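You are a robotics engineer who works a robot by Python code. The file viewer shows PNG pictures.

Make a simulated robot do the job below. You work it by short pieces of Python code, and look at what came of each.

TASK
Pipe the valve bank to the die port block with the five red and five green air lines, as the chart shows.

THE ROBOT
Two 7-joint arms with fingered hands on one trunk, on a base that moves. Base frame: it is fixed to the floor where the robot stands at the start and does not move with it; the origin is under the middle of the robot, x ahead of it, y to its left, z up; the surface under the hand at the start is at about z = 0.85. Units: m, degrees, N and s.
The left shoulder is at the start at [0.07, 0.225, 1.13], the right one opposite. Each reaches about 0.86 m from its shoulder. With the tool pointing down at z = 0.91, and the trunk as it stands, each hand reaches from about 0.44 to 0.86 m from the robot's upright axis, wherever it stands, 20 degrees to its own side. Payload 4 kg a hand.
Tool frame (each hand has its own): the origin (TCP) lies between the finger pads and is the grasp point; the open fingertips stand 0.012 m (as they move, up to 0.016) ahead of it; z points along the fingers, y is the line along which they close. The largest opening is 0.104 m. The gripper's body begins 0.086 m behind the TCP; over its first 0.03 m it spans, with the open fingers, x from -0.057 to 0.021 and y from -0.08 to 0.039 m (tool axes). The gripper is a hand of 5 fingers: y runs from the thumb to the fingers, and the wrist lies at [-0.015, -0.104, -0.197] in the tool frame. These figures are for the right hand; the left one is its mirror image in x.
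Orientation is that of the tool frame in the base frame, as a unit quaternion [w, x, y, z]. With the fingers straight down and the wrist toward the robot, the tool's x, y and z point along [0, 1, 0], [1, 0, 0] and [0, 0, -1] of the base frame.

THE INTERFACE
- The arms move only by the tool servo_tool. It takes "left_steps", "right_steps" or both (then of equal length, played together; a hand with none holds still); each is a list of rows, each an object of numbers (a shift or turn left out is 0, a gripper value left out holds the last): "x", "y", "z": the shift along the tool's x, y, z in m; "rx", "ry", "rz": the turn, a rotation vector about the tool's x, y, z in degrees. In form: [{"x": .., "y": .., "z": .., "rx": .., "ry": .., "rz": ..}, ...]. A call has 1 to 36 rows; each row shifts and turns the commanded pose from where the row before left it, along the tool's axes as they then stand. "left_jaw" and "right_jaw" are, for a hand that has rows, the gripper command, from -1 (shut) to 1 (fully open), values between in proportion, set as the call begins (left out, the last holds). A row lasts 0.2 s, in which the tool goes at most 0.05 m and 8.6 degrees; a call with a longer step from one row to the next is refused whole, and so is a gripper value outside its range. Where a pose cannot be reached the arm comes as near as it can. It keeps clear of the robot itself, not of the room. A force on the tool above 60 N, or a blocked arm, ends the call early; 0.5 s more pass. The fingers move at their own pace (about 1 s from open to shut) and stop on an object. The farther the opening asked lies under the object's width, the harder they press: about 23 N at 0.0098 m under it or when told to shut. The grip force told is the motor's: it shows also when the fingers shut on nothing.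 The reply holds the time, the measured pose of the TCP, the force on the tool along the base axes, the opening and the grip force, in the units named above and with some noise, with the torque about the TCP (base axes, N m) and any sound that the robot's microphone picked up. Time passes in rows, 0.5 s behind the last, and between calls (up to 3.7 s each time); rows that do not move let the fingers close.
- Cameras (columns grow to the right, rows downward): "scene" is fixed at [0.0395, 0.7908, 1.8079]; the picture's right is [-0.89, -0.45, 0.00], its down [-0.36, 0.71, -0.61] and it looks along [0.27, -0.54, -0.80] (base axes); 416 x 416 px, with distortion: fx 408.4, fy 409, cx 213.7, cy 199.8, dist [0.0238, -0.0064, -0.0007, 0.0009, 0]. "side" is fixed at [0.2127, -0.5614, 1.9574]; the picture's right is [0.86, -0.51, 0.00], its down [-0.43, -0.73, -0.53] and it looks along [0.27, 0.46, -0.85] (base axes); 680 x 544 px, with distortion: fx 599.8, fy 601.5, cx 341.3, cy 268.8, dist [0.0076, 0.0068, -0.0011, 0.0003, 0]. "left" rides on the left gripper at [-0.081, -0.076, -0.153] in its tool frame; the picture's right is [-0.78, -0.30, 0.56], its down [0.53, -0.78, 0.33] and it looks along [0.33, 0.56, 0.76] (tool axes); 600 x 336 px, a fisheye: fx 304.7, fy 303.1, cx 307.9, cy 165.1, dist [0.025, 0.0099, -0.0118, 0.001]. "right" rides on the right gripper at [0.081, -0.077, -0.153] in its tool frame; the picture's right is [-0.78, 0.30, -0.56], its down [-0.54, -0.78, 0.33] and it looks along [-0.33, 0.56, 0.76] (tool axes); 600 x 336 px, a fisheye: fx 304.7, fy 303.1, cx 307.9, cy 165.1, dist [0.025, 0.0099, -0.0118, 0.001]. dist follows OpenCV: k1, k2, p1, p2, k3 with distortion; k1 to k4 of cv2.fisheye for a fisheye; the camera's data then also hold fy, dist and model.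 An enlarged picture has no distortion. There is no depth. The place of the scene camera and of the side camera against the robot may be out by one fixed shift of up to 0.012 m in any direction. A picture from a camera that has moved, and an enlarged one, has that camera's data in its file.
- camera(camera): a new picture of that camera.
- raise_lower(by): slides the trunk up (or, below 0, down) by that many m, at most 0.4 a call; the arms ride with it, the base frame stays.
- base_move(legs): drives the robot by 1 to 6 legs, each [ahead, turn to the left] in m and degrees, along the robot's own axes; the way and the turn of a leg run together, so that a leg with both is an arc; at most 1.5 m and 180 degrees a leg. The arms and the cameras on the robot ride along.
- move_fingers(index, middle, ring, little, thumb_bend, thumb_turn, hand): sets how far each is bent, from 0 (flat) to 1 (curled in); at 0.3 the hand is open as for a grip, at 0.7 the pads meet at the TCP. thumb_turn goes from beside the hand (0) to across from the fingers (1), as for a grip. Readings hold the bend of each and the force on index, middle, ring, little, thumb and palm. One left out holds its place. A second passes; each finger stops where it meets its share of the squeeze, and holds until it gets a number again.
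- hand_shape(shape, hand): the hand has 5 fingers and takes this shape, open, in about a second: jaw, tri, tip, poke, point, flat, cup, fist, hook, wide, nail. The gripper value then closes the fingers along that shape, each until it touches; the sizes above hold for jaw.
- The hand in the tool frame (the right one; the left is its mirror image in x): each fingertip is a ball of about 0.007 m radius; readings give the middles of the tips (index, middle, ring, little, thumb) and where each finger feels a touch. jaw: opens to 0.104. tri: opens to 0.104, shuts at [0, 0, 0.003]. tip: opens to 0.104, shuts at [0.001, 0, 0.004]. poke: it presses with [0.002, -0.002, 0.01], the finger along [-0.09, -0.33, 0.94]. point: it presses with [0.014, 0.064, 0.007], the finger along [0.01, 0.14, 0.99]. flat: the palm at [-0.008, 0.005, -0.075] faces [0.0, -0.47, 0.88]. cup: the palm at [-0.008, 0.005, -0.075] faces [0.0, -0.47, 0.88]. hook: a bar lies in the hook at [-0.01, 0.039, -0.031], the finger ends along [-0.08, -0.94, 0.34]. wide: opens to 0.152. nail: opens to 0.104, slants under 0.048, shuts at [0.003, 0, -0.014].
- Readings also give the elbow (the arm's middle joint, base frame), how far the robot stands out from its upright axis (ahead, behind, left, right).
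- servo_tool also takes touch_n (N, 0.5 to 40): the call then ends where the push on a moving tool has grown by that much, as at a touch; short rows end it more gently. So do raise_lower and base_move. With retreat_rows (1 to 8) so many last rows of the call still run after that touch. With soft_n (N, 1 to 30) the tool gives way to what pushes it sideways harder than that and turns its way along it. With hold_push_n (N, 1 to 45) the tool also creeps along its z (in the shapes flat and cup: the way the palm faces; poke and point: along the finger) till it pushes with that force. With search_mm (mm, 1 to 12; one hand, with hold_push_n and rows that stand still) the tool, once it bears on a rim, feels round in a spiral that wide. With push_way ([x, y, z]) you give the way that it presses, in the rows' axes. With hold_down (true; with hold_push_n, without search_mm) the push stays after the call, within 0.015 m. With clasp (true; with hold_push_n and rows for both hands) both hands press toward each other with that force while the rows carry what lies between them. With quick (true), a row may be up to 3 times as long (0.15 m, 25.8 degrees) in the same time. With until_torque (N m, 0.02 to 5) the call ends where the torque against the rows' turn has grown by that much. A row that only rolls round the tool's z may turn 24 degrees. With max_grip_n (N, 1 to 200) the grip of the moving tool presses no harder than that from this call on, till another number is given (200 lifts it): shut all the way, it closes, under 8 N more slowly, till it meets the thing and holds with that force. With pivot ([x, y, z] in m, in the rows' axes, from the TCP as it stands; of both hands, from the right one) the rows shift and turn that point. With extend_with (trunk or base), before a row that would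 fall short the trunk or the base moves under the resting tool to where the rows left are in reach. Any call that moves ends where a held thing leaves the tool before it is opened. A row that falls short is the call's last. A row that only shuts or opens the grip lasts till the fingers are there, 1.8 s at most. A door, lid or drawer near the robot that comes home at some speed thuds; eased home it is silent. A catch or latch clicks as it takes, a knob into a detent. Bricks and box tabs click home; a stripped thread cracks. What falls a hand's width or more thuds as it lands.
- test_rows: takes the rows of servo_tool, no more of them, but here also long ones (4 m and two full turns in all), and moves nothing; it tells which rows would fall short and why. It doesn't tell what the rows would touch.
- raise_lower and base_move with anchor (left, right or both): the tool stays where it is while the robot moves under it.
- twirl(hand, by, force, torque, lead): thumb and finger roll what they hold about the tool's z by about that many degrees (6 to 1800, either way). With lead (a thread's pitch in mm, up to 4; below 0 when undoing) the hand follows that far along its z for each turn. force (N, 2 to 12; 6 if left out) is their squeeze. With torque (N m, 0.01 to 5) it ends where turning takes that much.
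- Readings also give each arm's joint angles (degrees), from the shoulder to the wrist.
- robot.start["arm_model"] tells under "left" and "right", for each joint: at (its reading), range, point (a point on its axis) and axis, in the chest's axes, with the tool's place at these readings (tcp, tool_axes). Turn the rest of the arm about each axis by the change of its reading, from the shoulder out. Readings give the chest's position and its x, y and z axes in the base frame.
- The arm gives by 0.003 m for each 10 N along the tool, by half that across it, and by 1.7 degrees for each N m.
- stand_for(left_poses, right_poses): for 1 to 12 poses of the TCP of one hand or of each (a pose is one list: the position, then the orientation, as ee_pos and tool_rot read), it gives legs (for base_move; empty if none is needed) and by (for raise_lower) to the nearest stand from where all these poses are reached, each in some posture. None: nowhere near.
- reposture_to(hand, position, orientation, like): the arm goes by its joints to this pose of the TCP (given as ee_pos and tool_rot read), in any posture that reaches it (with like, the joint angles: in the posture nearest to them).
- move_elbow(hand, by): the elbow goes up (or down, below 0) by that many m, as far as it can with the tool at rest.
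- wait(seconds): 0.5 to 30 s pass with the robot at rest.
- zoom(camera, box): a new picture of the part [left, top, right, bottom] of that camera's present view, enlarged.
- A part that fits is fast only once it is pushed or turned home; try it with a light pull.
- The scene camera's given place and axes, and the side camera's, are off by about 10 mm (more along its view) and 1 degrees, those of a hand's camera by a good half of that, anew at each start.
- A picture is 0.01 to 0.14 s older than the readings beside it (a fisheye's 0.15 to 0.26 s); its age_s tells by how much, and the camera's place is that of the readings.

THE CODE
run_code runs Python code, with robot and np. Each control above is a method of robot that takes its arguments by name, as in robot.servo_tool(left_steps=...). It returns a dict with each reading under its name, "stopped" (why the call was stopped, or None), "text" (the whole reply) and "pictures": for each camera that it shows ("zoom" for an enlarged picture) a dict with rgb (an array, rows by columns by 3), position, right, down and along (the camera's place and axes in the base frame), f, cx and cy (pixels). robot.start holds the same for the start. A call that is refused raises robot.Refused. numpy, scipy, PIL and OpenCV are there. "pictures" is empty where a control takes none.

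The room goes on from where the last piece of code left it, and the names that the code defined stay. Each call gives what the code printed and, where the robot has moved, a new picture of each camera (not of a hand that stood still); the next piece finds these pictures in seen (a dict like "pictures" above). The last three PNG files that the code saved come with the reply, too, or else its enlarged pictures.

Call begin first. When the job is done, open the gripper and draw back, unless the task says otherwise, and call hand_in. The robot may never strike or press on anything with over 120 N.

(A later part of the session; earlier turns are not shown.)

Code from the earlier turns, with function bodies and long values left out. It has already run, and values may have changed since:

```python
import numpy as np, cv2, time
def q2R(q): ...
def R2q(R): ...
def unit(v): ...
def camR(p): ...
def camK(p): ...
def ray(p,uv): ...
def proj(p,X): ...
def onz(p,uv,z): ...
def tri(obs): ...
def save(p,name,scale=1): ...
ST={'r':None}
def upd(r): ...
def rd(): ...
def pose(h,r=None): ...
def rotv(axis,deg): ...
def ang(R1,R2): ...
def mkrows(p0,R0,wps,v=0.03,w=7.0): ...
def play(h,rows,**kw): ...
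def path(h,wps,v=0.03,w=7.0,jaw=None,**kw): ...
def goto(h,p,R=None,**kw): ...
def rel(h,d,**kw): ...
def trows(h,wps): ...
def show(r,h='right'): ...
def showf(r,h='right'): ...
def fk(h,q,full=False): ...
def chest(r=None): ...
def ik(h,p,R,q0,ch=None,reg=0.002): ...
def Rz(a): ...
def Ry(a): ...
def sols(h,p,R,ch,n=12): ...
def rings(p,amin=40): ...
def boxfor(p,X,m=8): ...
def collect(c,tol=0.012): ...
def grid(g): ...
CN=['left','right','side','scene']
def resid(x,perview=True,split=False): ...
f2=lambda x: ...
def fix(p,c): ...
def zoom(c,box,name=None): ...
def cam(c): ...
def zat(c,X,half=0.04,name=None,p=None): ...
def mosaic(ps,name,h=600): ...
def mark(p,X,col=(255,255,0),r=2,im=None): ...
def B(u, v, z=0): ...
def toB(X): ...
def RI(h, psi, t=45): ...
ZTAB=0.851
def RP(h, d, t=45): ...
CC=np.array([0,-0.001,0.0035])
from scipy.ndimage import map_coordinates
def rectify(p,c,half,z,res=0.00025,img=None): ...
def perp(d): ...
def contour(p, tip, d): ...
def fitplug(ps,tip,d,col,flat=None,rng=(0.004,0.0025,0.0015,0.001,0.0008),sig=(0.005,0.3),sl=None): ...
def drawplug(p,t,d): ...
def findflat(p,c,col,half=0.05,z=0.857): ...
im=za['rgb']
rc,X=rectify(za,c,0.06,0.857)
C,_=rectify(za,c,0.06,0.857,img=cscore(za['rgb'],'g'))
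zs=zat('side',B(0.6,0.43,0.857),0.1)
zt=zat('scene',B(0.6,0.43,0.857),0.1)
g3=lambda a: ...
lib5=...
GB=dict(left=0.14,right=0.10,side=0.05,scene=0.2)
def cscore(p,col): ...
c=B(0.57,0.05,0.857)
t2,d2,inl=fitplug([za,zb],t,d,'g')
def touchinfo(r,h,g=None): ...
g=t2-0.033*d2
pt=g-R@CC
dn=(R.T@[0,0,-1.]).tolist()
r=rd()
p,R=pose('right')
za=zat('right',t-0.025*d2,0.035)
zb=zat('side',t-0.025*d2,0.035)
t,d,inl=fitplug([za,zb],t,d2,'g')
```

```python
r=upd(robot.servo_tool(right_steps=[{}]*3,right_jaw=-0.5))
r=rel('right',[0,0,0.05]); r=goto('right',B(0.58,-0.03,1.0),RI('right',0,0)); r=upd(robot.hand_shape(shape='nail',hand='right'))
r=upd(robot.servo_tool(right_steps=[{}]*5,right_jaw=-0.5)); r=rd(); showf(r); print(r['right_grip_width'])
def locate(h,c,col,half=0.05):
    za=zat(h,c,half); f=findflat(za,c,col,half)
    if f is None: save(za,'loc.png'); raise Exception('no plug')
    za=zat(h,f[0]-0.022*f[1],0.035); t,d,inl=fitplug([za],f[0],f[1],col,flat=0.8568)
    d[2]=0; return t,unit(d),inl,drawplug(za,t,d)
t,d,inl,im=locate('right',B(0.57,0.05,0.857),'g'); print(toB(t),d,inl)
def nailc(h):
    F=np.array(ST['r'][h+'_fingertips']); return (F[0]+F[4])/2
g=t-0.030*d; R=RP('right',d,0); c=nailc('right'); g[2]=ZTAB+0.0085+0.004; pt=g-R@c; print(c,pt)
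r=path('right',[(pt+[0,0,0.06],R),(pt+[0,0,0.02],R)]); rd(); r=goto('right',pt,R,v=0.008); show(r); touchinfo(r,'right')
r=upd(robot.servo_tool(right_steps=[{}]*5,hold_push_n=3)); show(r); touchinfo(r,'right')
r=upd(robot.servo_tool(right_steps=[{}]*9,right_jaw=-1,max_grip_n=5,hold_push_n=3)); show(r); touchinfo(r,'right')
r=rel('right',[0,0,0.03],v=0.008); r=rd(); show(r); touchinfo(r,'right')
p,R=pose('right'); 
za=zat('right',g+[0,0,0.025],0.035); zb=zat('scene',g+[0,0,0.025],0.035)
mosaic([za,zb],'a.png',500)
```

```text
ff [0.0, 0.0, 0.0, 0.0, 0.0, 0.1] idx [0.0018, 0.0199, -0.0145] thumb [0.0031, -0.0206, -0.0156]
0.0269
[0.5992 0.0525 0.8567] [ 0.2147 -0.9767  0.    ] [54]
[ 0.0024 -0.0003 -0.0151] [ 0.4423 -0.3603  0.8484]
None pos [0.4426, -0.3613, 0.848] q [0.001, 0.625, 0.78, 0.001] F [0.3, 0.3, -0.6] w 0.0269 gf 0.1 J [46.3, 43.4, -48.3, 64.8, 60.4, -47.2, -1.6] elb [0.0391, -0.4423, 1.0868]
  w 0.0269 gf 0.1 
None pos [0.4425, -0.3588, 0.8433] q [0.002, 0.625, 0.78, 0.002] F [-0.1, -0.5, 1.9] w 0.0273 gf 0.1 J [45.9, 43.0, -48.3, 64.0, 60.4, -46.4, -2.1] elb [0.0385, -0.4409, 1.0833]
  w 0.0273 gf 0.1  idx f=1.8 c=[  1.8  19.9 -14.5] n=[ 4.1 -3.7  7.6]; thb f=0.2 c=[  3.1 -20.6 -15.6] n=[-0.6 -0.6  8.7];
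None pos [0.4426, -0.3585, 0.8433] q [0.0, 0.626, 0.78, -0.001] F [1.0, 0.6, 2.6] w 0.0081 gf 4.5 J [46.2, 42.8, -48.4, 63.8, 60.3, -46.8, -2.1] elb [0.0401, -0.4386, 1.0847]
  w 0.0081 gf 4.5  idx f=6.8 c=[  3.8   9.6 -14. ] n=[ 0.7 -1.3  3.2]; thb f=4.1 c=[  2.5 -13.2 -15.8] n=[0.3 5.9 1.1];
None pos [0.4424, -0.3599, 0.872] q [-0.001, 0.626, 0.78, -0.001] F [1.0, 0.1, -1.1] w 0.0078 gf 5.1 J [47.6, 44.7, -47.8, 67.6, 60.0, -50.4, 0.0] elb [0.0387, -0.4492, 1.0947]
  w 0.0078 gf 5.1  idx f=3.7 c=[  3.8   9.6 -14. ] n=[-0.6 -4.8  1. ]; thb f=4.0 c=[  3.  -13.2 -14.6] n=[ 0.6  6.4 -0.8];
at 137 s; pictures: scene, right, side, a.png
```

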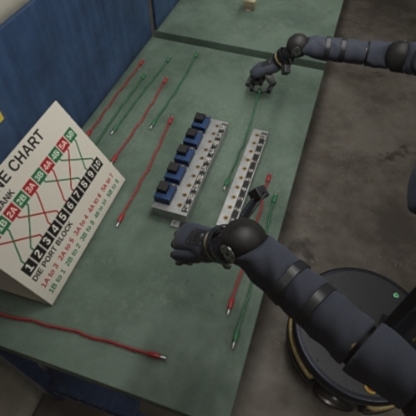

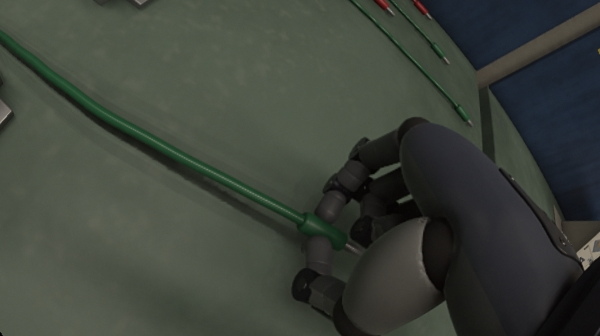

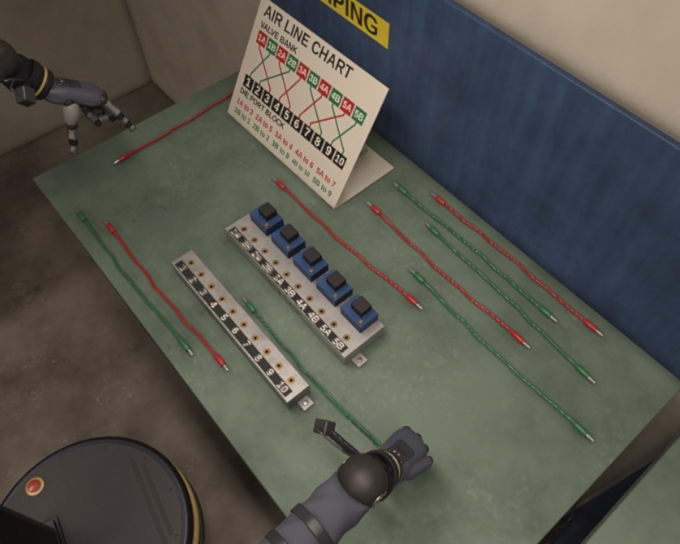

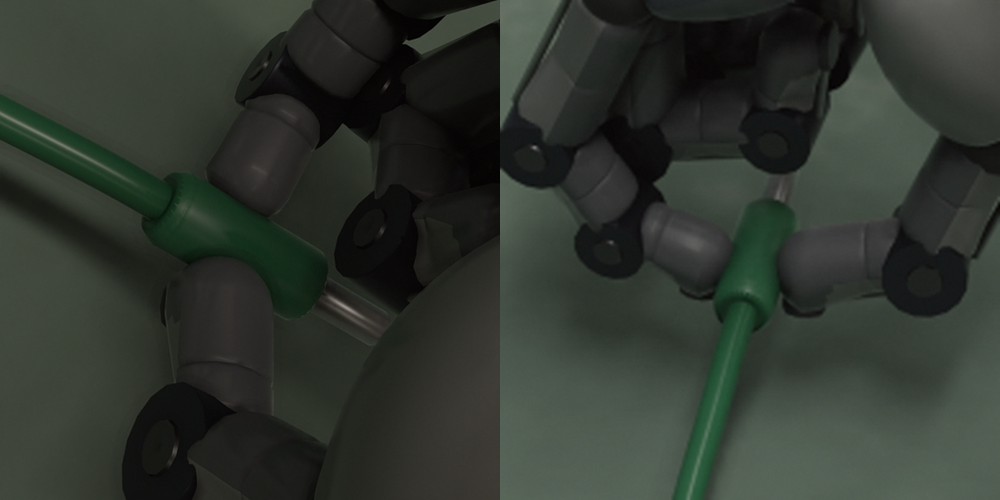

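```python
def inhand(h,tt,dt,col,cams,half=0.035):
    p,R=pose(h); t=p+R@tt; d=R@dt
    zs=[zat(c,t-0.022*d,half) for c in cams]
    t,d,inl=fitplug(zs,t,d,col)
    return R.T@(t-p),R.T@d,inl,[drawplug(z,t,d) for z in zs]
tt=nailc('right')+[-0.030,0,0]; dt=np.array([-1.,0,0])
tt,dt,inl,ims=inhand('right',tt,dt,'g',['right','scene']); print(tt,dt,inl); A=[ims[0]]
p0,R=pose('right')
for dz,tl in [(0.04,0),(0.04,15),(0.04,30)]:
    r=goto('right',p0+[0,0,dz],R@Ry(tl),v=0.008,w=3); r=rd(); touchinfo(r,'right')
    if r['right_grip_width']<0.003: break
    tt,dt,inl,ims=inhand('right',tt,dt,'g',['right','scene']); print(tl,tt,dt,inl,r['right_torque'],r['right_mean force']); A.append(ims[0])
mosaic(A,'a.png',400)
mosaic([zat('side',B(0.38,0.06,0.9),0.22),zat('scene',B(0.38,0.06,0.9),0.22)],'b.png',545)
```

```text
[-0.0287 -0.001  -0.0143] [-0.9994  0.0188 -0.0304] [39, 22]
  w 0.0078 gf 5.2  idx f=3.7 c=[  3.8   9.6 -14. ] n=[-0.1 -4.5  0.7]; thb f=3.9 c=[  3.  -13.2 -14.6] n=[-0.7  5.9 -0.8];
0 [-0.0286 -0.0012 -0.015 ] [-0.9973  0.0145 -0.0726] [21, 29] [-0.05, 0.0, -0.02] [-0.1, 0.0, -0.09]
  w 0.0058 gf 4.0  idx f=4.1 c=[  4.6   7.4 -13.4] n=[-2.8 -4.8  2.2]; thb f=3.5 c=[  3.  -13.9 -13.6] n=[-1.   6.   1.3];
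15 [-0.0296  0.0011 -0.0184] [-0.9561  0.1294 -0.263 ] [28, 15] [0.02, 0.06, 0.01] [-0.12, 0.4, -0.1]
  w 0.0066 gf 2.7  idx f=1.6 c=[  3.5   8.9 -13.8] n=[-3.1 -5.   3.5]; thb f=1.6 c=[  3.2 -12.5 -14.5] n=[-2.4  5.1  4.4];
30 [-0.0271  0.0022 -0.0242] [-0.8785  0.1235 -0.4615] [32, 19] [0.01, 0.02, 0.0] [-0.14, -0.12, -0.54]
at 144 s; pictures: scene, right, side, a.png, b.png
```

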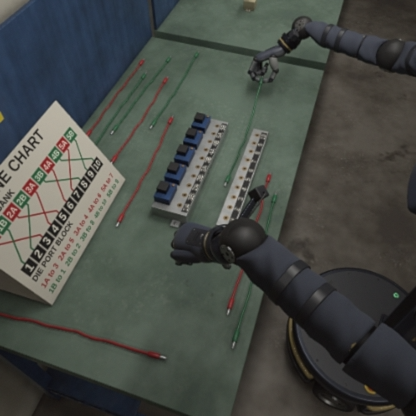

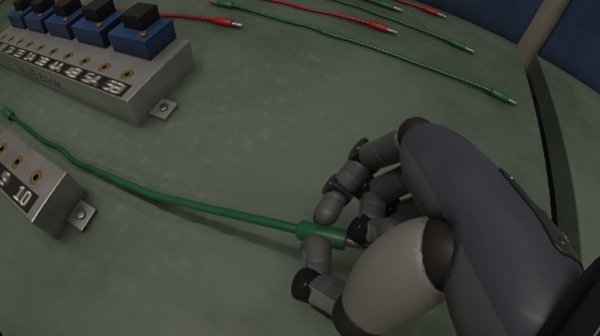

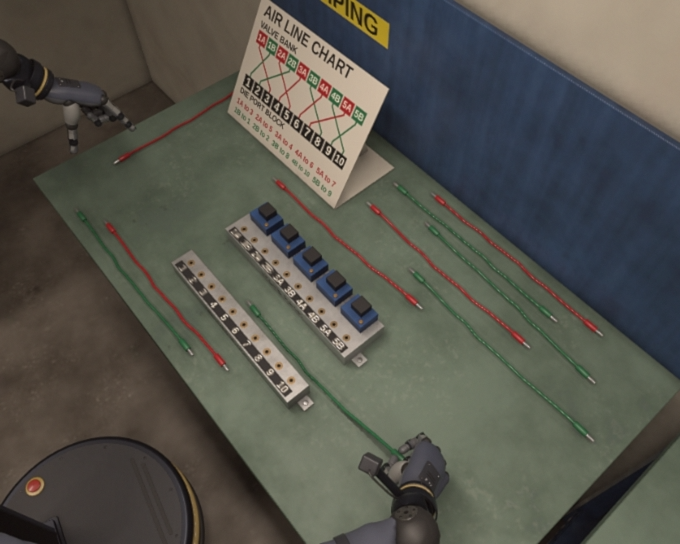

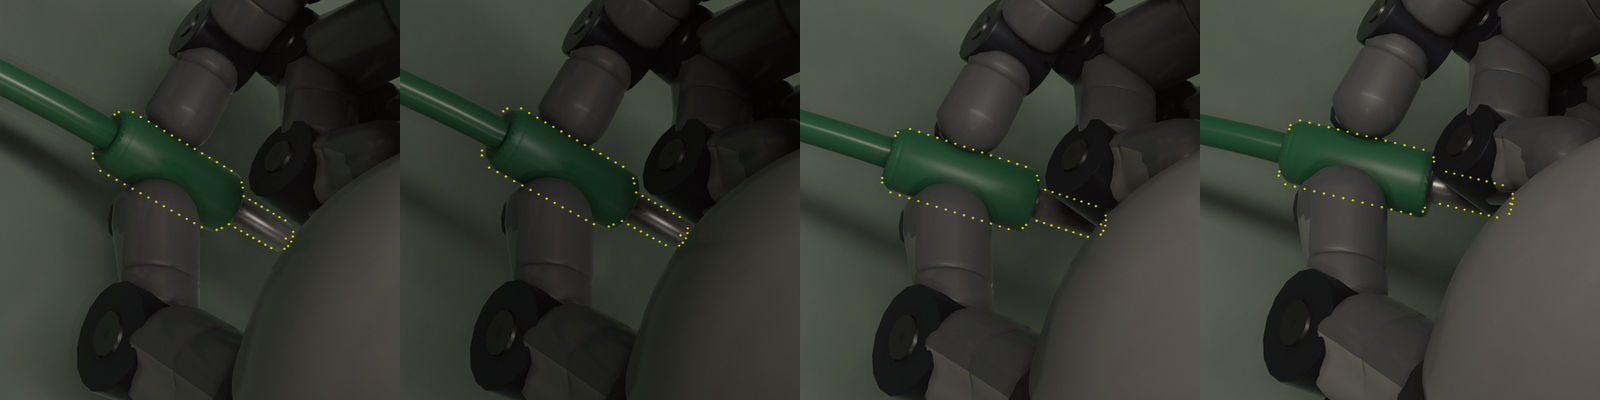

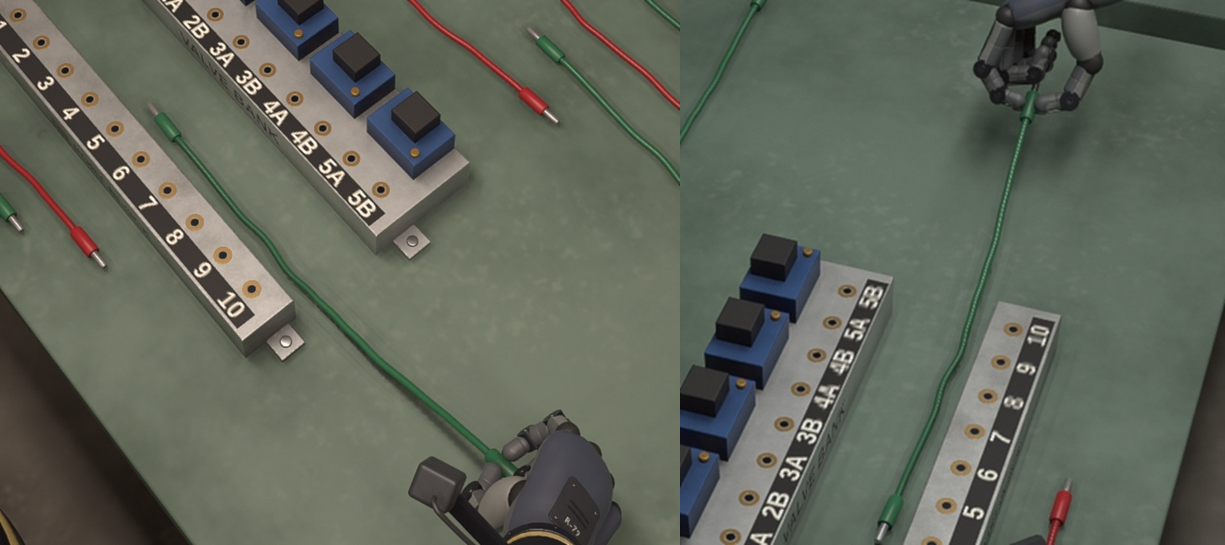

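```python
p,R=pose('right'); c=nailc('right'); g=p+R@c
R1=R@Ry(-30); g1=g.copy(); g1[2]=0.862
r=path('right',[(g-R1@c-[0,0,0.02],R1),(g1-R1@c,R1)],v=0.008,w=4); touchinfo(r,'right')
r=upd(robot.servo_tool(right_steps=[{}]*4,right_jaw=-0.5)); r=rel('right',[0,0,0.10]); rd()
t,d,inl,im=locate('right',B(0.59,0.05,0.857),'g'); print(toB(t),d,inl); save(im,'a.png')
# candidate hanging poses for the right hand, and chuck poses for the left
ch=chest()
def RH(h,yaw,t):  # pick orientation turned by t so the pin points up; yaw = heading of the pin before the lift
    return RP(h,[np.cos(np.radians(yaw)),np.sin(np.radians(yaw)),0],t)
for yaw in (-80,-40,0,40):
  for P in (B(0.34,0.135,1.36),B(0.0,0.135,1.36)):
    q,e=ik('right',P,RH('right',yaw,85),np.array([70,30,-60,90,0,-60,20.])); print(yaw,np.round(P,2),np.round(q),round(e,2),ch[0]+ch[1]@fk('right',q,True)[2][3])
for psi in (20,45,90):
  for P in (B(0.34,0.135,0.91),B(0.0,0.135,0.91),B(0.34,0,0.91),B(0,0,0.91)):
    q,e=ik('left',P,RI('left',psi,35),np.array([45,30,-40,90,50,-60,40.])); print(psi,np.round(P,2),np.round(q),round(e,2),ch[0]+ch[1]@fk('left',q,True)[2][3])
```

```text
w 0.0058 gf 4.3  idx f=3.6 c=[  3.5   8.9 -13.8] n=[-2.9 -5.2  4.5]; thb f=3.2 c=[  3.2 -12.5 -14.5] n=[-2.7  5.8  6.5];
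[0.611  0.0497 0.8569] [ 0.2173 -0.9761  0.    ] [57]
-80 [ 0.49 -0.12  1.36] [  97.   -4.  -73.   53.   -3. -101.  -14.] 0.0 [ 0.1736 -0.1827  1.2991]
-80 [0.43 0.22 1.36] [110. -23. -90.  56.  22. -94.   3.] 13.08 [ 0.1275 -0.0775  1.3524]
-40 [ 0.49 -0.12  1.36] [ 94.  23. -70.  93.  15. -77. -20.] 0.0 [ 0.1578 -0.3392  1.2782]
-40 [0.43 0.22 1.36] [111. -23. -90.  55.  25. -76.  -1.] 2.82 [ 0.1256 -0.0775  1.3576]
0 [ 0.49 -0.12  1.36] [ 90.  42. -64.  95.  63. -33. -61.] 0.01 [ 0.1057 -0.4324  1.2574]
0 [0.43 0.22 1.36] [ 99.  -5. -75.  75.  25. -49. -23.] 0.0 [ 0.1722 -0.1789  1.3047]
40 [ 0.49 -0.12  1.36] [ 99.  37. -80.  57. -18.  60.  26.] 0.0 [ 0.1194 -0.4081  1.2994]
40 [0.43 0.22 1.36] [  80.   -7.  -38.   62.   86.  -49. -115.] 0.02 [ 0.1731 -0.1712  1.211 ]
20 [ 0.49 -0.12  0.91] [ 51. -10. -51.  52.  -1. -57.  96.] 0.0 [0.1079 0.1532 1.0566]
20 [0.43 0.22 0.91] [ 26.  31. -26.  93.  24. -57.  69.] 0.0 [-0.0055  0.3898  1.0023]
20 [ 0.35 -0.14  0.91] [ 34.  -6. -55.  84. -13. -76. 100.] 0.0 [0.0412 0.1726 0.9861]
20 [0.3  0.19 0.91] [  4.  36. -20. 121.  15. -64.  78.] 0.0 [-0.1092  0.4135  0.9815]
45 [ 0.49 -0.12  0.91] [ 59. -20. -63.  36.  -5. -70. 127.] 0.0 [0.1152 0.0972 1.1004]
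45 [0.43 0.22 0.91] [ 26.  22. -27.  96.  -3. -74.  95.] 0.0 [0.0005 0.342  0.98  ]
45 [ 0.35 -0.14  0.91] [ 40. -15. -63.  72. -19. -93. 126.] 0.0 [0.0595 0.1249 1.0155]
45 [0.3  0.19 0.91] [  4.  21. -23. 123. -13. -82.  94.] 0.0 [-0.1076  0.3365  0.942 ]
90 [ 0.49 -0.12  0.91] [ 70. -23. -90.  30.  30. -87. 166.] 7.07 [0.1282 0.0779 1.1499]
90 [0.43 0.22 0.91] [  41.   11.  -43.   77.  -16. -106.  137.] 0.0 [0.0759 0.2751 1.014 ]
90 [ 0.35 -0.14  0.91] [  60.  -23.  -82.   49.   18. -110.  172.] 4.16 [0.1085 0.0781 1.1066]
90 [0.3  0.19 0.91] [  17.    5.  -34.  106.  -40. -115.  125.] 0.0 [-0.0364  0.245   0.9407]
at 151 s; pictures: scene, right, side, a.png
```

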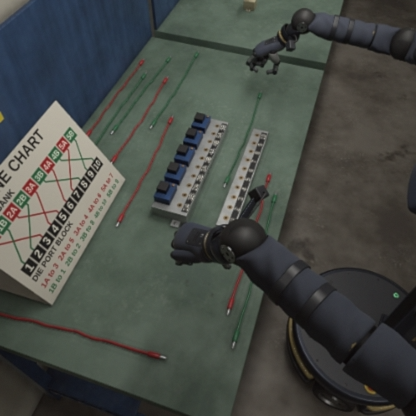

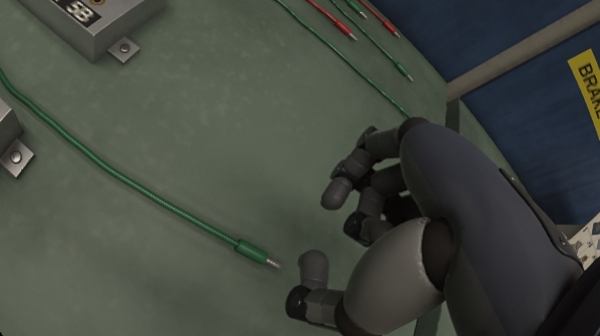

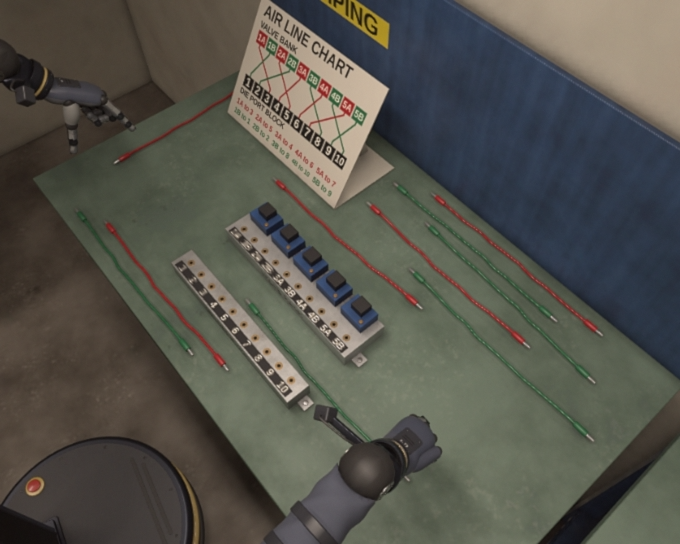

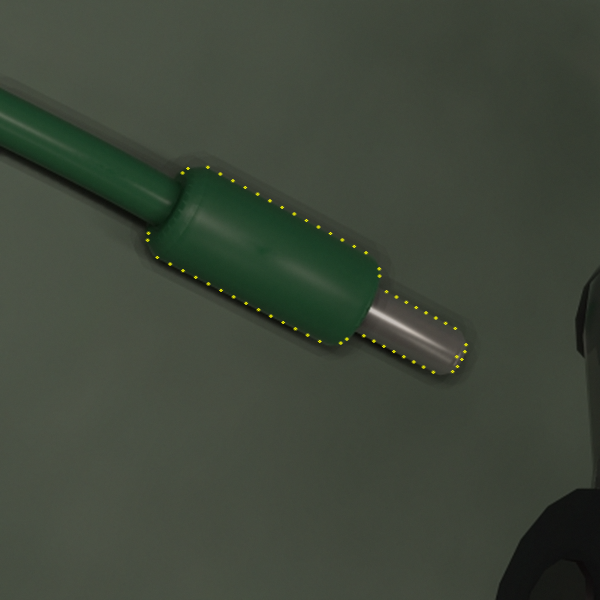

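```python
lib6=r'''
def nailpick(h,t,d,pin_out=True,at=0.030,grip=5,pre=0.06):
    # pin_out: the pin points to the little-finger side, the hose leaves on the index side
    g=t-at*d; R=RP(h,d if pin_out else -d,0); c=nailc(h); g[2]=ZTAB+0.0125; pt=g-R@c
    r=path(h,[(pt+[0,0,pre],R),(pt+[0,0,0.02],R)]); rd()
    r=goto(h,pt,R,v=0.006,touch_n=3)
    p,_=pose(h); e=pt-p; e[2]=0
    if np.linalg.norm(e)>0.0012: r=goto(h,p+e,R)
    r=upd(robot.servo_tool(**{h+'_steps':[{}]*5},hold_push_n=3)); touchinfo(r,h)
    r=upd(robot.servo_tool(**{h+'_steps':[{}]*9,h+'_jaw':-1},max_grip_n=grip,hold_push_n=3))
    r=rel(h,[0,0,0.02],v=0.007); touchinfo(r,h)
    return r[h+'_grip_width']>0.004
def pinchpath(h,L,v=0.015,w=4,**kw):
    c=nailc(h); return path(h,[(np.array(g)-R@c,R) for g,R in L],v=v,w=w,**kw)
'''
open('lib6.py','w').write(lib6); exec(lib6)
ok=nailpick('right',t,d); print(ok)
if ok:
    L=[(B(u,0.055,0.857+hh),RH('right',yw,tl)) for u,hh,yw,tl in [(0.575,0.05,-78,15),(0.555,0.10,-78,32),(0.51,0.2,-75,52),(0.45,0.3,-65,68),(0.36,0.42,-50,80),(0.30,0.48,-40,88),(0.30,0.55,-35,90)]]
    r=pinchpath('right',L); r=rd(); show(r); touchinfo(r,'right'); print(r['right_mean force'])
```

```text
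w 0.0268 gf 0.0  idx f=1.0 c=[  2.8  20.1 -13.7] n=[ 3.2 -4.2  7.1];
  w 0.0077 gf 4.8  idx f=3.6 c=[  3.2  10.  -14. ] n=[-0.1 -5.1 -0.3]; thb f=3.6 c=[  2.6 -13.2 -14.9] n=[0.4 6.6 0.9];
True
None pos [0.4146, -0.0974, 1.4119] q [0.673, 0.212, 0.675, -0.214] F [0.0, 0.3, 0.0] w 0.0073 gf 5.2 J [95.3, 24.5, -63.8, 106.6, 16.3, -84.9, -25.6] elb [0.1549, -0.3457, 1.2892]
  w 0.0073 gf 5.2  idx f=3.9 c=[  4.1   9.2 -14.3] n=[-0.2 -5.4  0.4]; thb f=3.8 c=[  2.6 -13.2 -14.9] n=[0.6 5.6 1.5];
[-0.14, -0.3, -0.51]
at 171 s; pictures: scene, right, side
```

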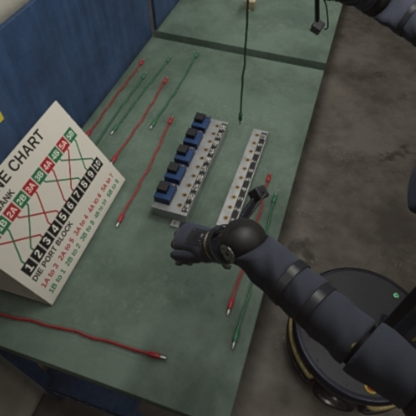

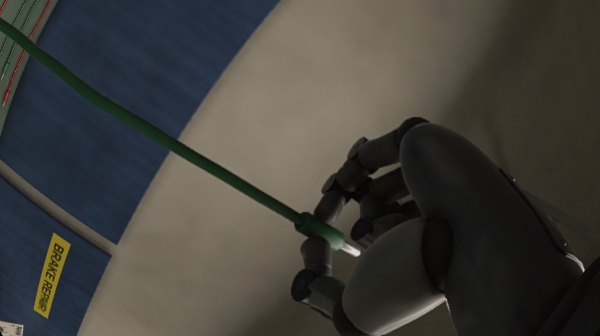

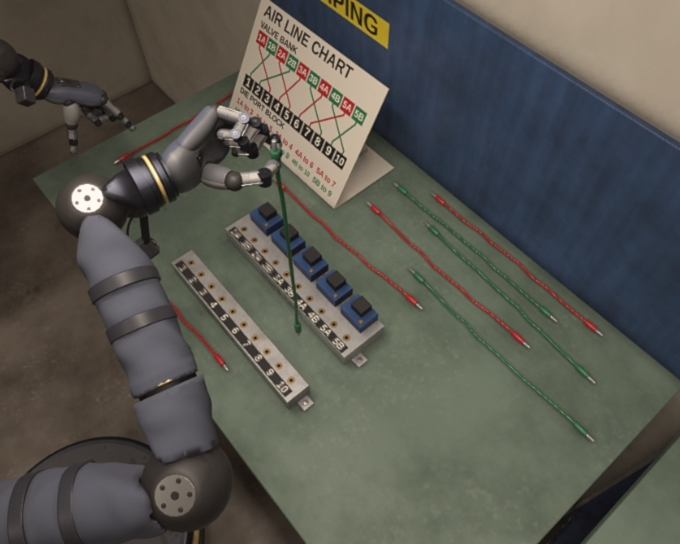

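```python
lib7=r'''
def sleeves(p,col,X):
    sc=p['f']/((np.array(X)-p['position'])@camR(p)[:,2]); m=(cscore(p,col)>0.3).astype(np.uint8)
    k=int(0.005*sc)|1; m=cv2.morphologyEx(m,cv2.MORPH_CLOSE,cv2.getStructuringElement(cv2.MORPH_ELLIPSE,(k,k)))
    D=cv2.distanceTransform(m,cv2.DIST_L2,5)/sc; o=((D>0.0046)).astype(np.uint8)
    n,lab,st,ce=cv2.connectedComponentsWithStats(o)
    return [ce[i] for i in range(1,n) if st[i,4]>(0.002*sc)**2]
def find3d(cams,X,col,half=0.06,d0=(0,0,-1.),verbose=True):
    import itertools
    zs=[]
    for c in cams:
        try: zs.append(zat(c,X,half))
        except robot.Refused as e: pass
    S=[sleeves(z,col,X) for z in zs]; best=None
    for i,j in itertools.combinations(range(len(zs)),2):
        for a in S[i]:
            for b in S[j]:
                Y,e=tri([(zs[i],a),(zs[j],b)]); n=sum(any(np.linalg.norm(np.cross(ray(z,s_),Y-z['position']))<0.004 for s_ in s) for z,s in zip(zs,S))
                sc=max(e)/2+np.linalg.norm(Y-X)/0.03-n
                if max(e)<4 and (best is None or sc<best[0]): best=(sc,Y,n)
    if best is None:
        mosaic(zs,'find.png',400); raise Exception('plug not found')
    Y=best[1]; zs=[zat(z['cam'],Y+0.008*np.array(d0),0.035) for z in zs]
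    Cs=[cscore(z,col) for z in zs]; a,b=perp(unit(d0)); bb=None
    for s1 in np.linspace(-0.7,0.7,15):
        for s2 in np.linspace(-0.7,0.7,15):
            d=unit(np.array(d0)+s1*a+s2*b); sc=-0.3*(s1*s1+s2*s2)
            for z,C in zip(zs,Cs):
                P,N,K=contour(z,Y+0.03*d,d); P=P[K==1]; N=N[K==1]
                ui=proj(z,P-0.0012*N); uo=proj(z,P+0.0012*N)
                sc+=(map_coordinates(C,ui.T[::-1],order=1)-map_coordinates(C,uo.T[::-1],order=1)).mean()
            if bb is None or sc>bb[0]: bb=(sc,d)
    t,d,inl=fitplug(zs,Y+0.03*bb[1],bb[1],col)
    if verbose: print('plug',toB(t),'dir',d,'inl',inl)
    return t,d,inl,[drawplug(z,t,d) for z in zs]
'''
open('lib7.py','w').write(lib7); exec(lib7)
r=upd(robot.hand_shape(shape='tri',hand='left'))
Xg=B(0.30,0.055,0.985); R=RI('left',15,40)
fw=unit([R[0,2],R[1,2],0])
r=path('left',[(B(0.0,0.0,1.06),R),(Xg-0.07*fw+[0,0,0.0],R)],jaw=-0.25); r=rd(); show(r,'left')
t,d,inl,ims=find3d(['left','side','scene'],Xg,'g'); mosaic(ims,'a.png',450)
r=rd(); t_,d_,inl,ims=find3d(['left','side','scene'],Xg,'g')
```

```text
None pos [0.3722, -0.028, 0.9849] q [0.288, 0.508, 0.791, -0.183] F [0.3, 0.1, 0.7] w 0.0391 gf 0.1 J [50.6, 22.1, -65.0, 104.2, 13.7, -72.6, 109.1] elb [0.101, 0.3324, 1.0587]
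plug [0.2998 0.0598 0.9617] dir [ 0.1179  0.0128 -0.9929] inl [17, 21, 10]
plug [0.307  0.0607 0.9558] dir [ 0.1554 -0.1742 -0.9724] inl [26, 12, 18]
at 177 s; pictures: scene, left, side, a.png
```

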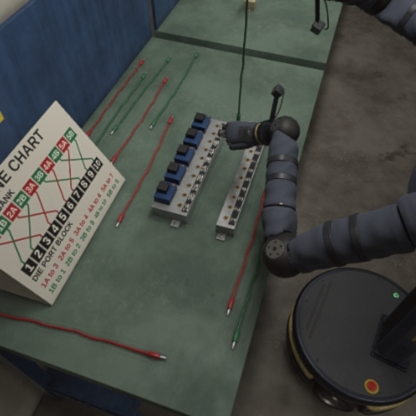

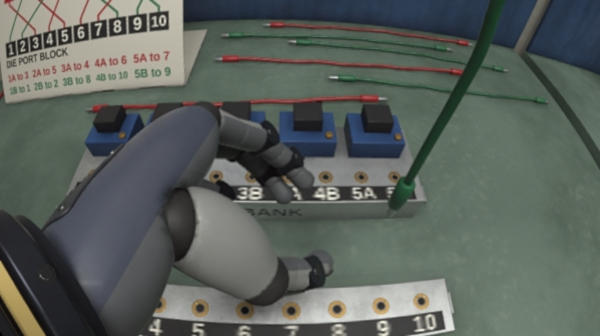

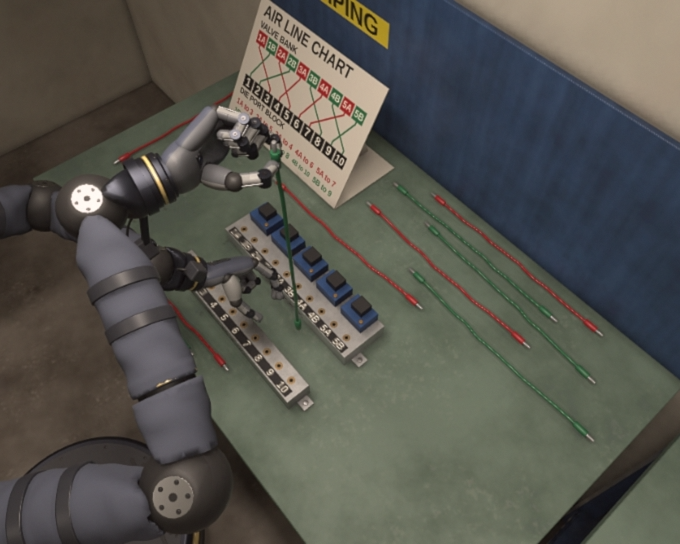

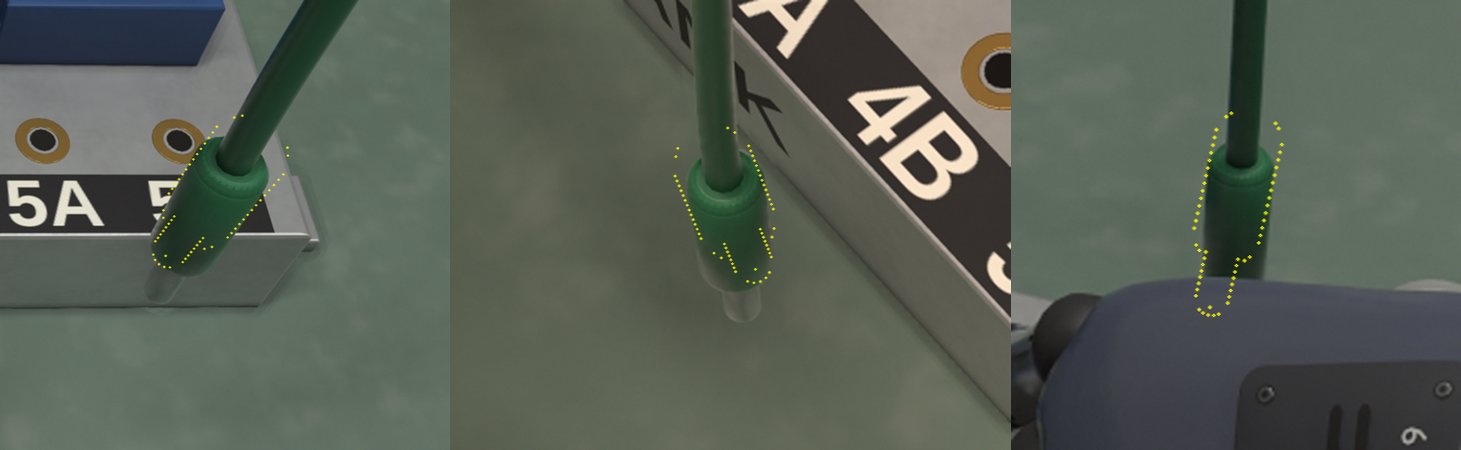

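```python
lib8=r'''
def pproj(p,X):
    c=(X-p['position'])@p['_R']; return c[...,:2]/c[...,2:]*p['f']+np.array([p['cx'],p['cy']])
def prep(p,col):
    p['_R']=camR(p); p['_L']=np.log(p['rgb'].astype(np.float32)+12); p['_C']=cscore(p,col); p['_G']={}
def grads(p,sig):
    k=round(sig,1)
    if k not in p['_G']:
        L=cv2.GaussianBlur(np.dstack([p['_L'],p['_C']]),(0,0),sig)
        p['_G'][k]=(cv2.Sobel(L,cv2.CV_32F,1,0,ksize=3)/8*sig*2.5,cv2.Sobel(L,cv2.CV_32F,0,1,ksize=3)/8*sig*2.5)
    return p['_G'][k]
def nrm(v): return v/np.linalg.norm(v,axis=-1,keepdims=True)
# template rows: axial distance from tip, radius, side angle (0 = +s, 90 = away from pin-visible side), normal mix, part
def _tmpl():
    T=[]
    for sg in (-1,1):
        for a in np.linspace(0.002,0.011,6): T.append((a,0.003,sg,0,0,0))
        for a in np.linspace(0.018,0.042,13): T.append((a,0.006,sg,0,0,1))
        for a in np.linspace(0.050,0.058,3): T.append((a,0.003,sg,0,0,1))
    for ph in np.radians([-50,-25,0,25,50]): T.append((0.0004,0.0026,np.sin(ph),-np.cos(ph),1,0))
    for ph in np.radians([-65,-45,45,65]):
        T.append((0.0164,0.0056,np.sin(ph),-np.cos(ph),1,1)); T.append((0.0432,0.0055,np.sin(ph),np.cos(ph),-1,1))
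    return np.array(T)
TM=_tmpl()
def contv(p,t,d):
    w=nrm(t-0.02*d-p['position']); s=nrm(np.cross(w,d)); q=np.cross(d,s); q=q*np.sign((q*w).sum(-1,keepdims=True))*np.sign((w*d).sum(-1,keepdims=True))
    e=TM[None,:,2:3]*s[:,None]+TM[None,:,3:4]*q[:,None]
    P=t[:,None]-TM[None,:,0:1]*d[:,None]+TM[None,:,1:2]*e
    uv=pproj(p,P); ax=nrm(pproj(p,t+0.001*d)-pproj(p,t)); sd=nrm(pproj(p,t+0.001*s)-pproj(p,t))
    sp=np.stack([-ax[:,1],ax[:,0]],-1); sp=sp*np.sign((sp*sd).sum(-1,keepdims=True))
    n=nrm(TM[None,:,2:3]*0.7*sp[:,None]+(TM[:,4]*abs(TM[:,3]))[None,:,None]*ax[:,None])
    return uv,n
def escore(zs,t,d,mm,per=False):
    t=np.atleast_2d(t); d=np.atleast_2d(d); S=[]
    for p in zs:
        sc=p['f']/((t[0]-p['position'])@p['_R'][:,2]); gx,gy=grads(p,max(1.0,mm*0.001*sc))
        uv,n=contv(p,t,d); u=uv[...,0].astype(np.float32); v=uv[...,1].astype(np.float32)
        g=cv2.remap(gx,u,v,cv2.INTER_LINEAR)*n[...,:1]+cv2.remap(gy,u,v,cv2.INTER_LINEAR)*n[...,1:]
        l=np.linalg.norm(g[...,:3],axis=-1); c=np.maximum(-g[...,3],0)*TM[:,5]
        s=0.7*l/(l+0.25)+0.6*c/(c+0.3)
        um=pproj(p,t[:,None]-np.array([0.024,0.030,0.036,0.041])[None,:,None]*d[:,None]).astype(np.float32)
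        ins=cv2.remap(p['_C'],um[...,0],um[...,1],cv2.INTER_LINEAR).mean(1)
        S.append(s.mean(1)+0.05*ins)
    return np.array(S) if per else np.sum(S,0)
def cem(zs,t,d,col,st=0.002,sa=0.006,sd=0.2,pw=0.02,seed=0,levels=(1.0,0.8,0.6,0.45,0.3,0.25,0.2,0.2,0.15,0.15),flat=None,N=1500):
    for p in zs:
        if '_R' not in p: prep(p,col)
    g=np.random.default_rng(seed); d0=unit(d); a,b=perp(d0); c0=np.array(t)-0.03*d0
    s0=np.array([st,st,sa,sd,sd]); mu=np.zeros(5); C=np.diag(s0**2)
    def un(x):
        D=nrm(d0+x[:,3:4]*a+x[:,4:5]*b); c=c0+x[:,:1]*a+x[:,1:2]*b+x[:,2:3]*d0
        if flat is not None:
            D[:,2]=0; D=nrm(D); c[:,2]=flat
        return c+0.03*D,D
    for i,mm in enumerate(levels):
        x=g.multivariate_normal(mu,C,N*(4 if i==0 else 1)); T,D=un(x)
        s=escore(zs,T,D,mm)-pw*((x/s0)**2).sum(1)*0.5
        e=x[np.argsort(-s)[:50]]; mu=e.mean(0); C=np.cov(e.T)*1.6+np.diag((s0*0.01)**2)
    T,D=un(mu[None]); return T[0],D[0],np.round(escore(zs,T,D,0.2,True)[:,0],2)
def drawplug(p,t,d):
    p.setdefault('_R',camR(p)); im=p['rgb'].copy()
    for u,v in contv(p,t[None],d[None])[0][0]:
        if abs(u)<1e4 and abs(v)<1e4: cv2.circle(im,(int(u*16),int(v*16)),14,(255,255,0),-1,cv2.LINE_AA,4)
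    return im
def find3d(cams,X,col,half=0.06,d0=(0,0,-1.),verbose=True,sd=0.25):
    import itertools
    zs=[]
    for c in cams:
        try: zs.append(zat(c,X,half))
        except robot.Refused as e: pass
    S=[sleeves(z,col,X) for z in zs]; best=None
    for i,j in itertools.combinations(range(len(zs)),2):
        for a in S[i]:
            for b in S[j]:
                Y,e=tri([(zs[i],a),(zs[j],b)]); n=sum(any(np.linalg.norm(np.cross(ray(z,s_),Y-z['position']))<0.004 for s_ in s) for z,s in zip(zs,S))
                sc=max(e)/2+np.linalg.norm(Y-X)/0.03-n
                if max(e)<5 and (best is None or sc<best[0]): best=(sc,Y,n)
    if best is None:
        mosaic(zs,'find.png',400); raise Exception('plug not found')
    Y=best[1]; d0=unit(d0); zs=[zat(z['cam'],Y+0.012*d0,0.035) for z in zs]
    res=[cem(zs,Y+0.036*d0,d0,col,st=0.0025,sa=0.008,sd=sd,seed=k) for k in range(2)]
    t,d,sc=max(res,key=lambda r:r[2].sum())
    if verbose: print('plug',toB(t),'dir',d,'score',sc)
    return t,d,sc,[drawplug(z,t,d) for z in zs]
'''
open('lib8.py','w').write(lib8); exec(lib8)
for k in range(3):
    t0=time.time(); r=rd(); t,d,sc,ims=find3d(['left','side','scene'],Xg,'g'); print(time.time()-t0,r['time_s'])
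mosaic(ims,'a.png',450)
```

```text
plug [0.2992 0.0571 0.9538] dir [ 0.0117  0.0172 -0.9998] score [0.51 0.43 0.38]
28.69315195083618 177.3
plug [0.2993 0.057  0.9538] dir [ 0.0113  0.0152 -0.9998] score [0.52 0.43 0.39]
26.411736965179443 177.8
plug [0.2999 0.056  0.9557] dir [ 0.03    0.0123 -0.9995] score [0.55 0.27 0.47]
24.81554365158081 178.3
at 179 s; pictures: scene, side, a.png
```

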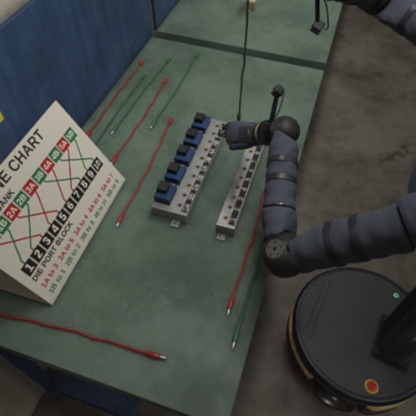

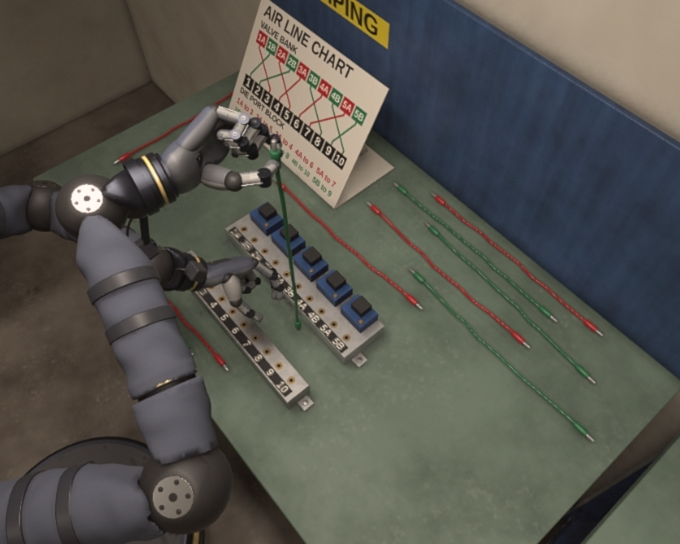

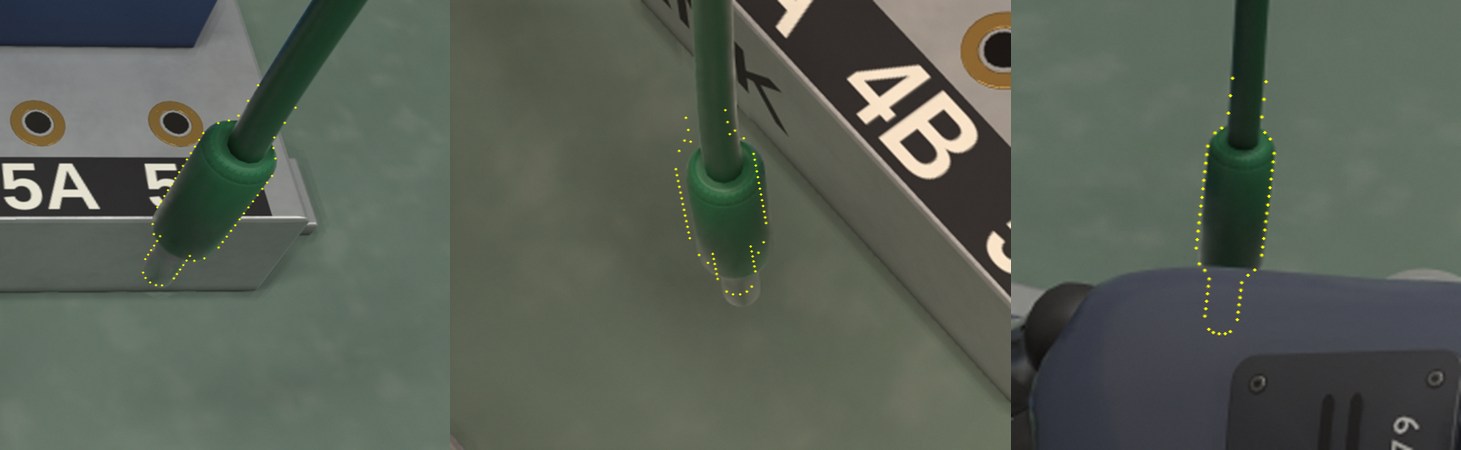

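```python
def align(R,h,al,d):
    # turn R least so that its plug axis (angle al) lies along d
    dt=np.array([np.sin(np.radians(al))*(1 if h=='left' else -1),0,np.cos(np.radians(al))]); a=R@dt
    ax=np.cross(a,d); s=np.linalg.norm(ax)
    return (rotv(ax,np.degrees(np.arctan2(s,a@d)))@R if s>1e-9 else R),dt
t=B(0.2994,0.0568,0.954); d=unit([0.014,0.015,-1])
R,dt=align(RI('left',15,40),'left',40,d); g=t-0.033*d; pt=g-R@CC
fw=unit(R[:,2]-(R[:,2]@d)*d)
r=path('left',[(pt-0.04*fw,R),(pt,R)],v=0.012); r=rd(); show(r,'left'); touchinfo(r,'left')
za=zat('left',g,0.04); zb=zat('side',g,0.04)
r=upd(robot.servo_tool(left_steps=[{}]*10,left_jaw=-1,max_grip_n=8)); r=rd(); show(r,'left'); touchinfo(r,'left'); touchinfo(r,'right')
zc=zat('left',g,0.04); zd=zat('side',g,0.04)
mosaic([za,zb,zc,zd],'a.png',420)
```

```text
None pos [0.402, -0.09, 0.9891] q [0.287, 0.511, 0.791, -0.176] F [-0.4, -0.3, -0.6] w 0.0391 gf 0.1 J [54.7, 10.8, -66.4, 91.3, 12.2, -72.0, 108.4] elb [0.1216, 0.2653, 1.0693]
  w 0.0391 gf 0.1 
None pos [0.4018, -0.0893, 0.9908] q [0.288, 0.511, 0.791, -0.175] F [0.8, 0.0, 0.6] w 0.0012 gf 8.9 J [54.7, 10.8, -66.4, 91.3, 12.2, -72.0, 108.4] elb [0.1216, 0.2653, 1.0693]
  w 0.0012 gf 8.9  idx f=7.6 c=[-8.6 11.3  4.6] n=[ 1.7 -3.9 -1.1]; mid f=1.0 c=[9.2 2.9 2.9] n=[-4.3 -2.8  5.7]; thb f=6.9 c=[ 0.7 -9.5  2.4] n=[-2.7  5.2  1.2];
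  w 0.0067 gf 5.0  idx f=4.1 c=[  4.1   9.2 -14.3] n=[-1.  -6.   0.3]; thb f=3.8 c=[  3.4 -12.8 -15.2] n=[-0.6  4.5  1.6];
at 185 s; pictures: scene, left, side, a.png
```

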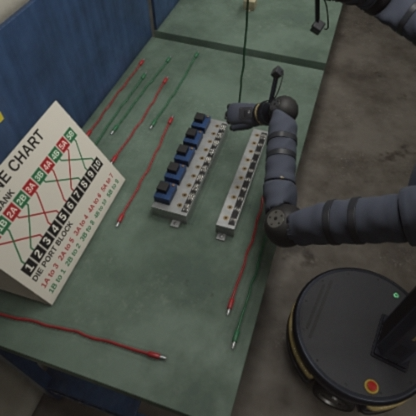

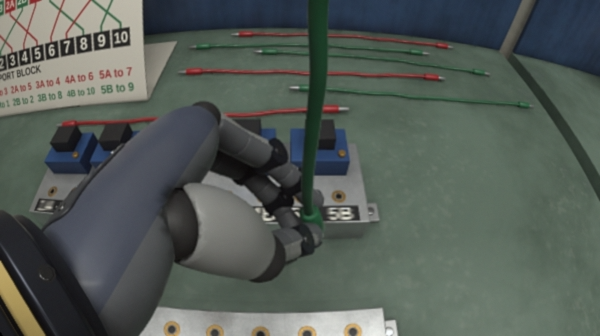

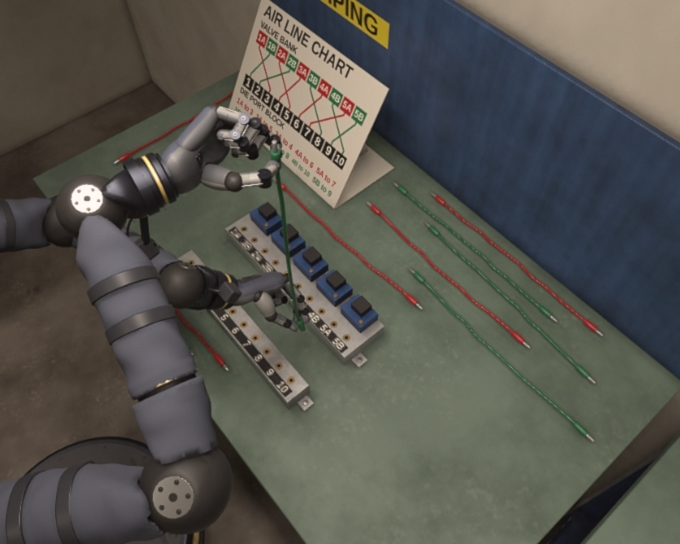

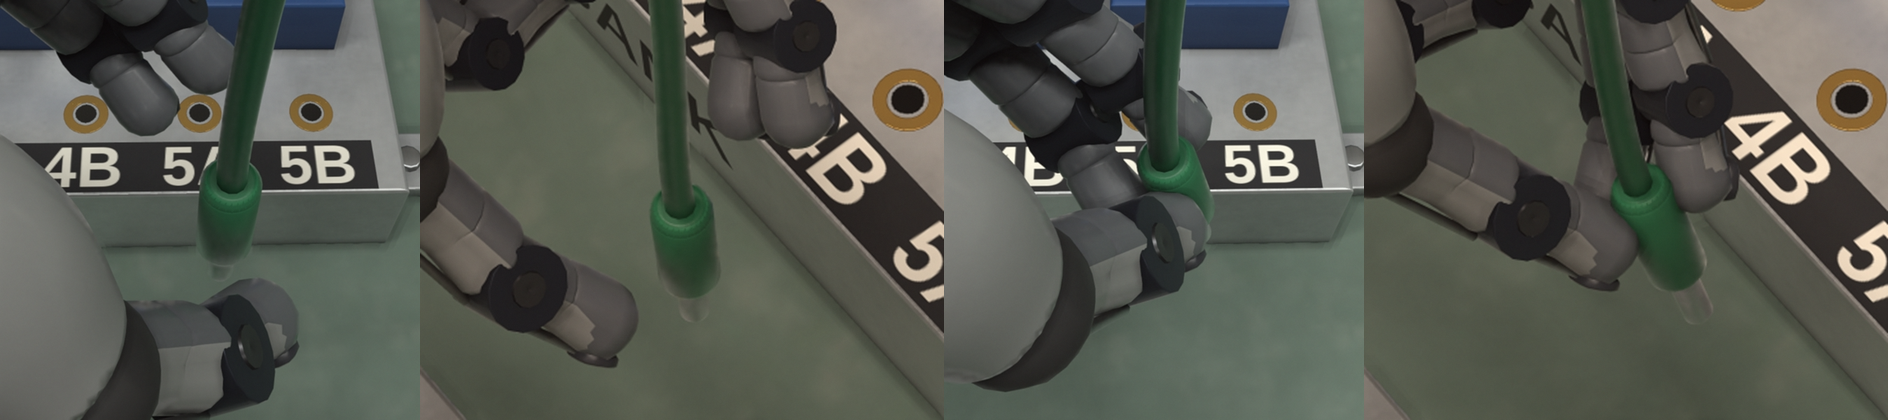

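```python
def inhand(h,tt,dt,col,cams,half=0.035,st=0.002,sa=0.004,sd=0.15,n=2):
    p,R=pose(h); t=p+R@tt; d=R@dt; zs=[]
    for c in cams:
        try: zs.append(zat(c,t-0.024*d,half))
        except robot.Refused: pass
    t,d,sc=max([cem(zs,t,d,col,st=st,sa=sa,sd=sd,seed=k) for k in range(n)],key=lambda r:r[2].sum())
    tt,dt=R.T@(t-p),R.T@d
    print('inhand tip',np.round(tt*1000,1),'dir',dt,'alpha %.1f beta %.1f'%(np.degrees(np.arctan2(dt[0],dt[2])),np.degrees(np.arcsin(dt[1]))),sc)
    return tt,dt,sc,[drawplug(z,t,d) for z in zs]
dt=unit([0.45,0.05,0.89]); tt=np.array([-0.003,0.001,0.0035])+0.033*dt
tt,dt,sc,ims=inhand('left',tt,dt,'g',['left','side','scene'],sd=0.2); mosaic(ims,'a.png',450)
```

```text
inhand tip [11.9  4.7 35.8] dir [0.4582 0.0752 0.8857] alpha 27.4 beta 4.3 [0.51 0.34 0.04]
at 185 s; pictures: a.png
```

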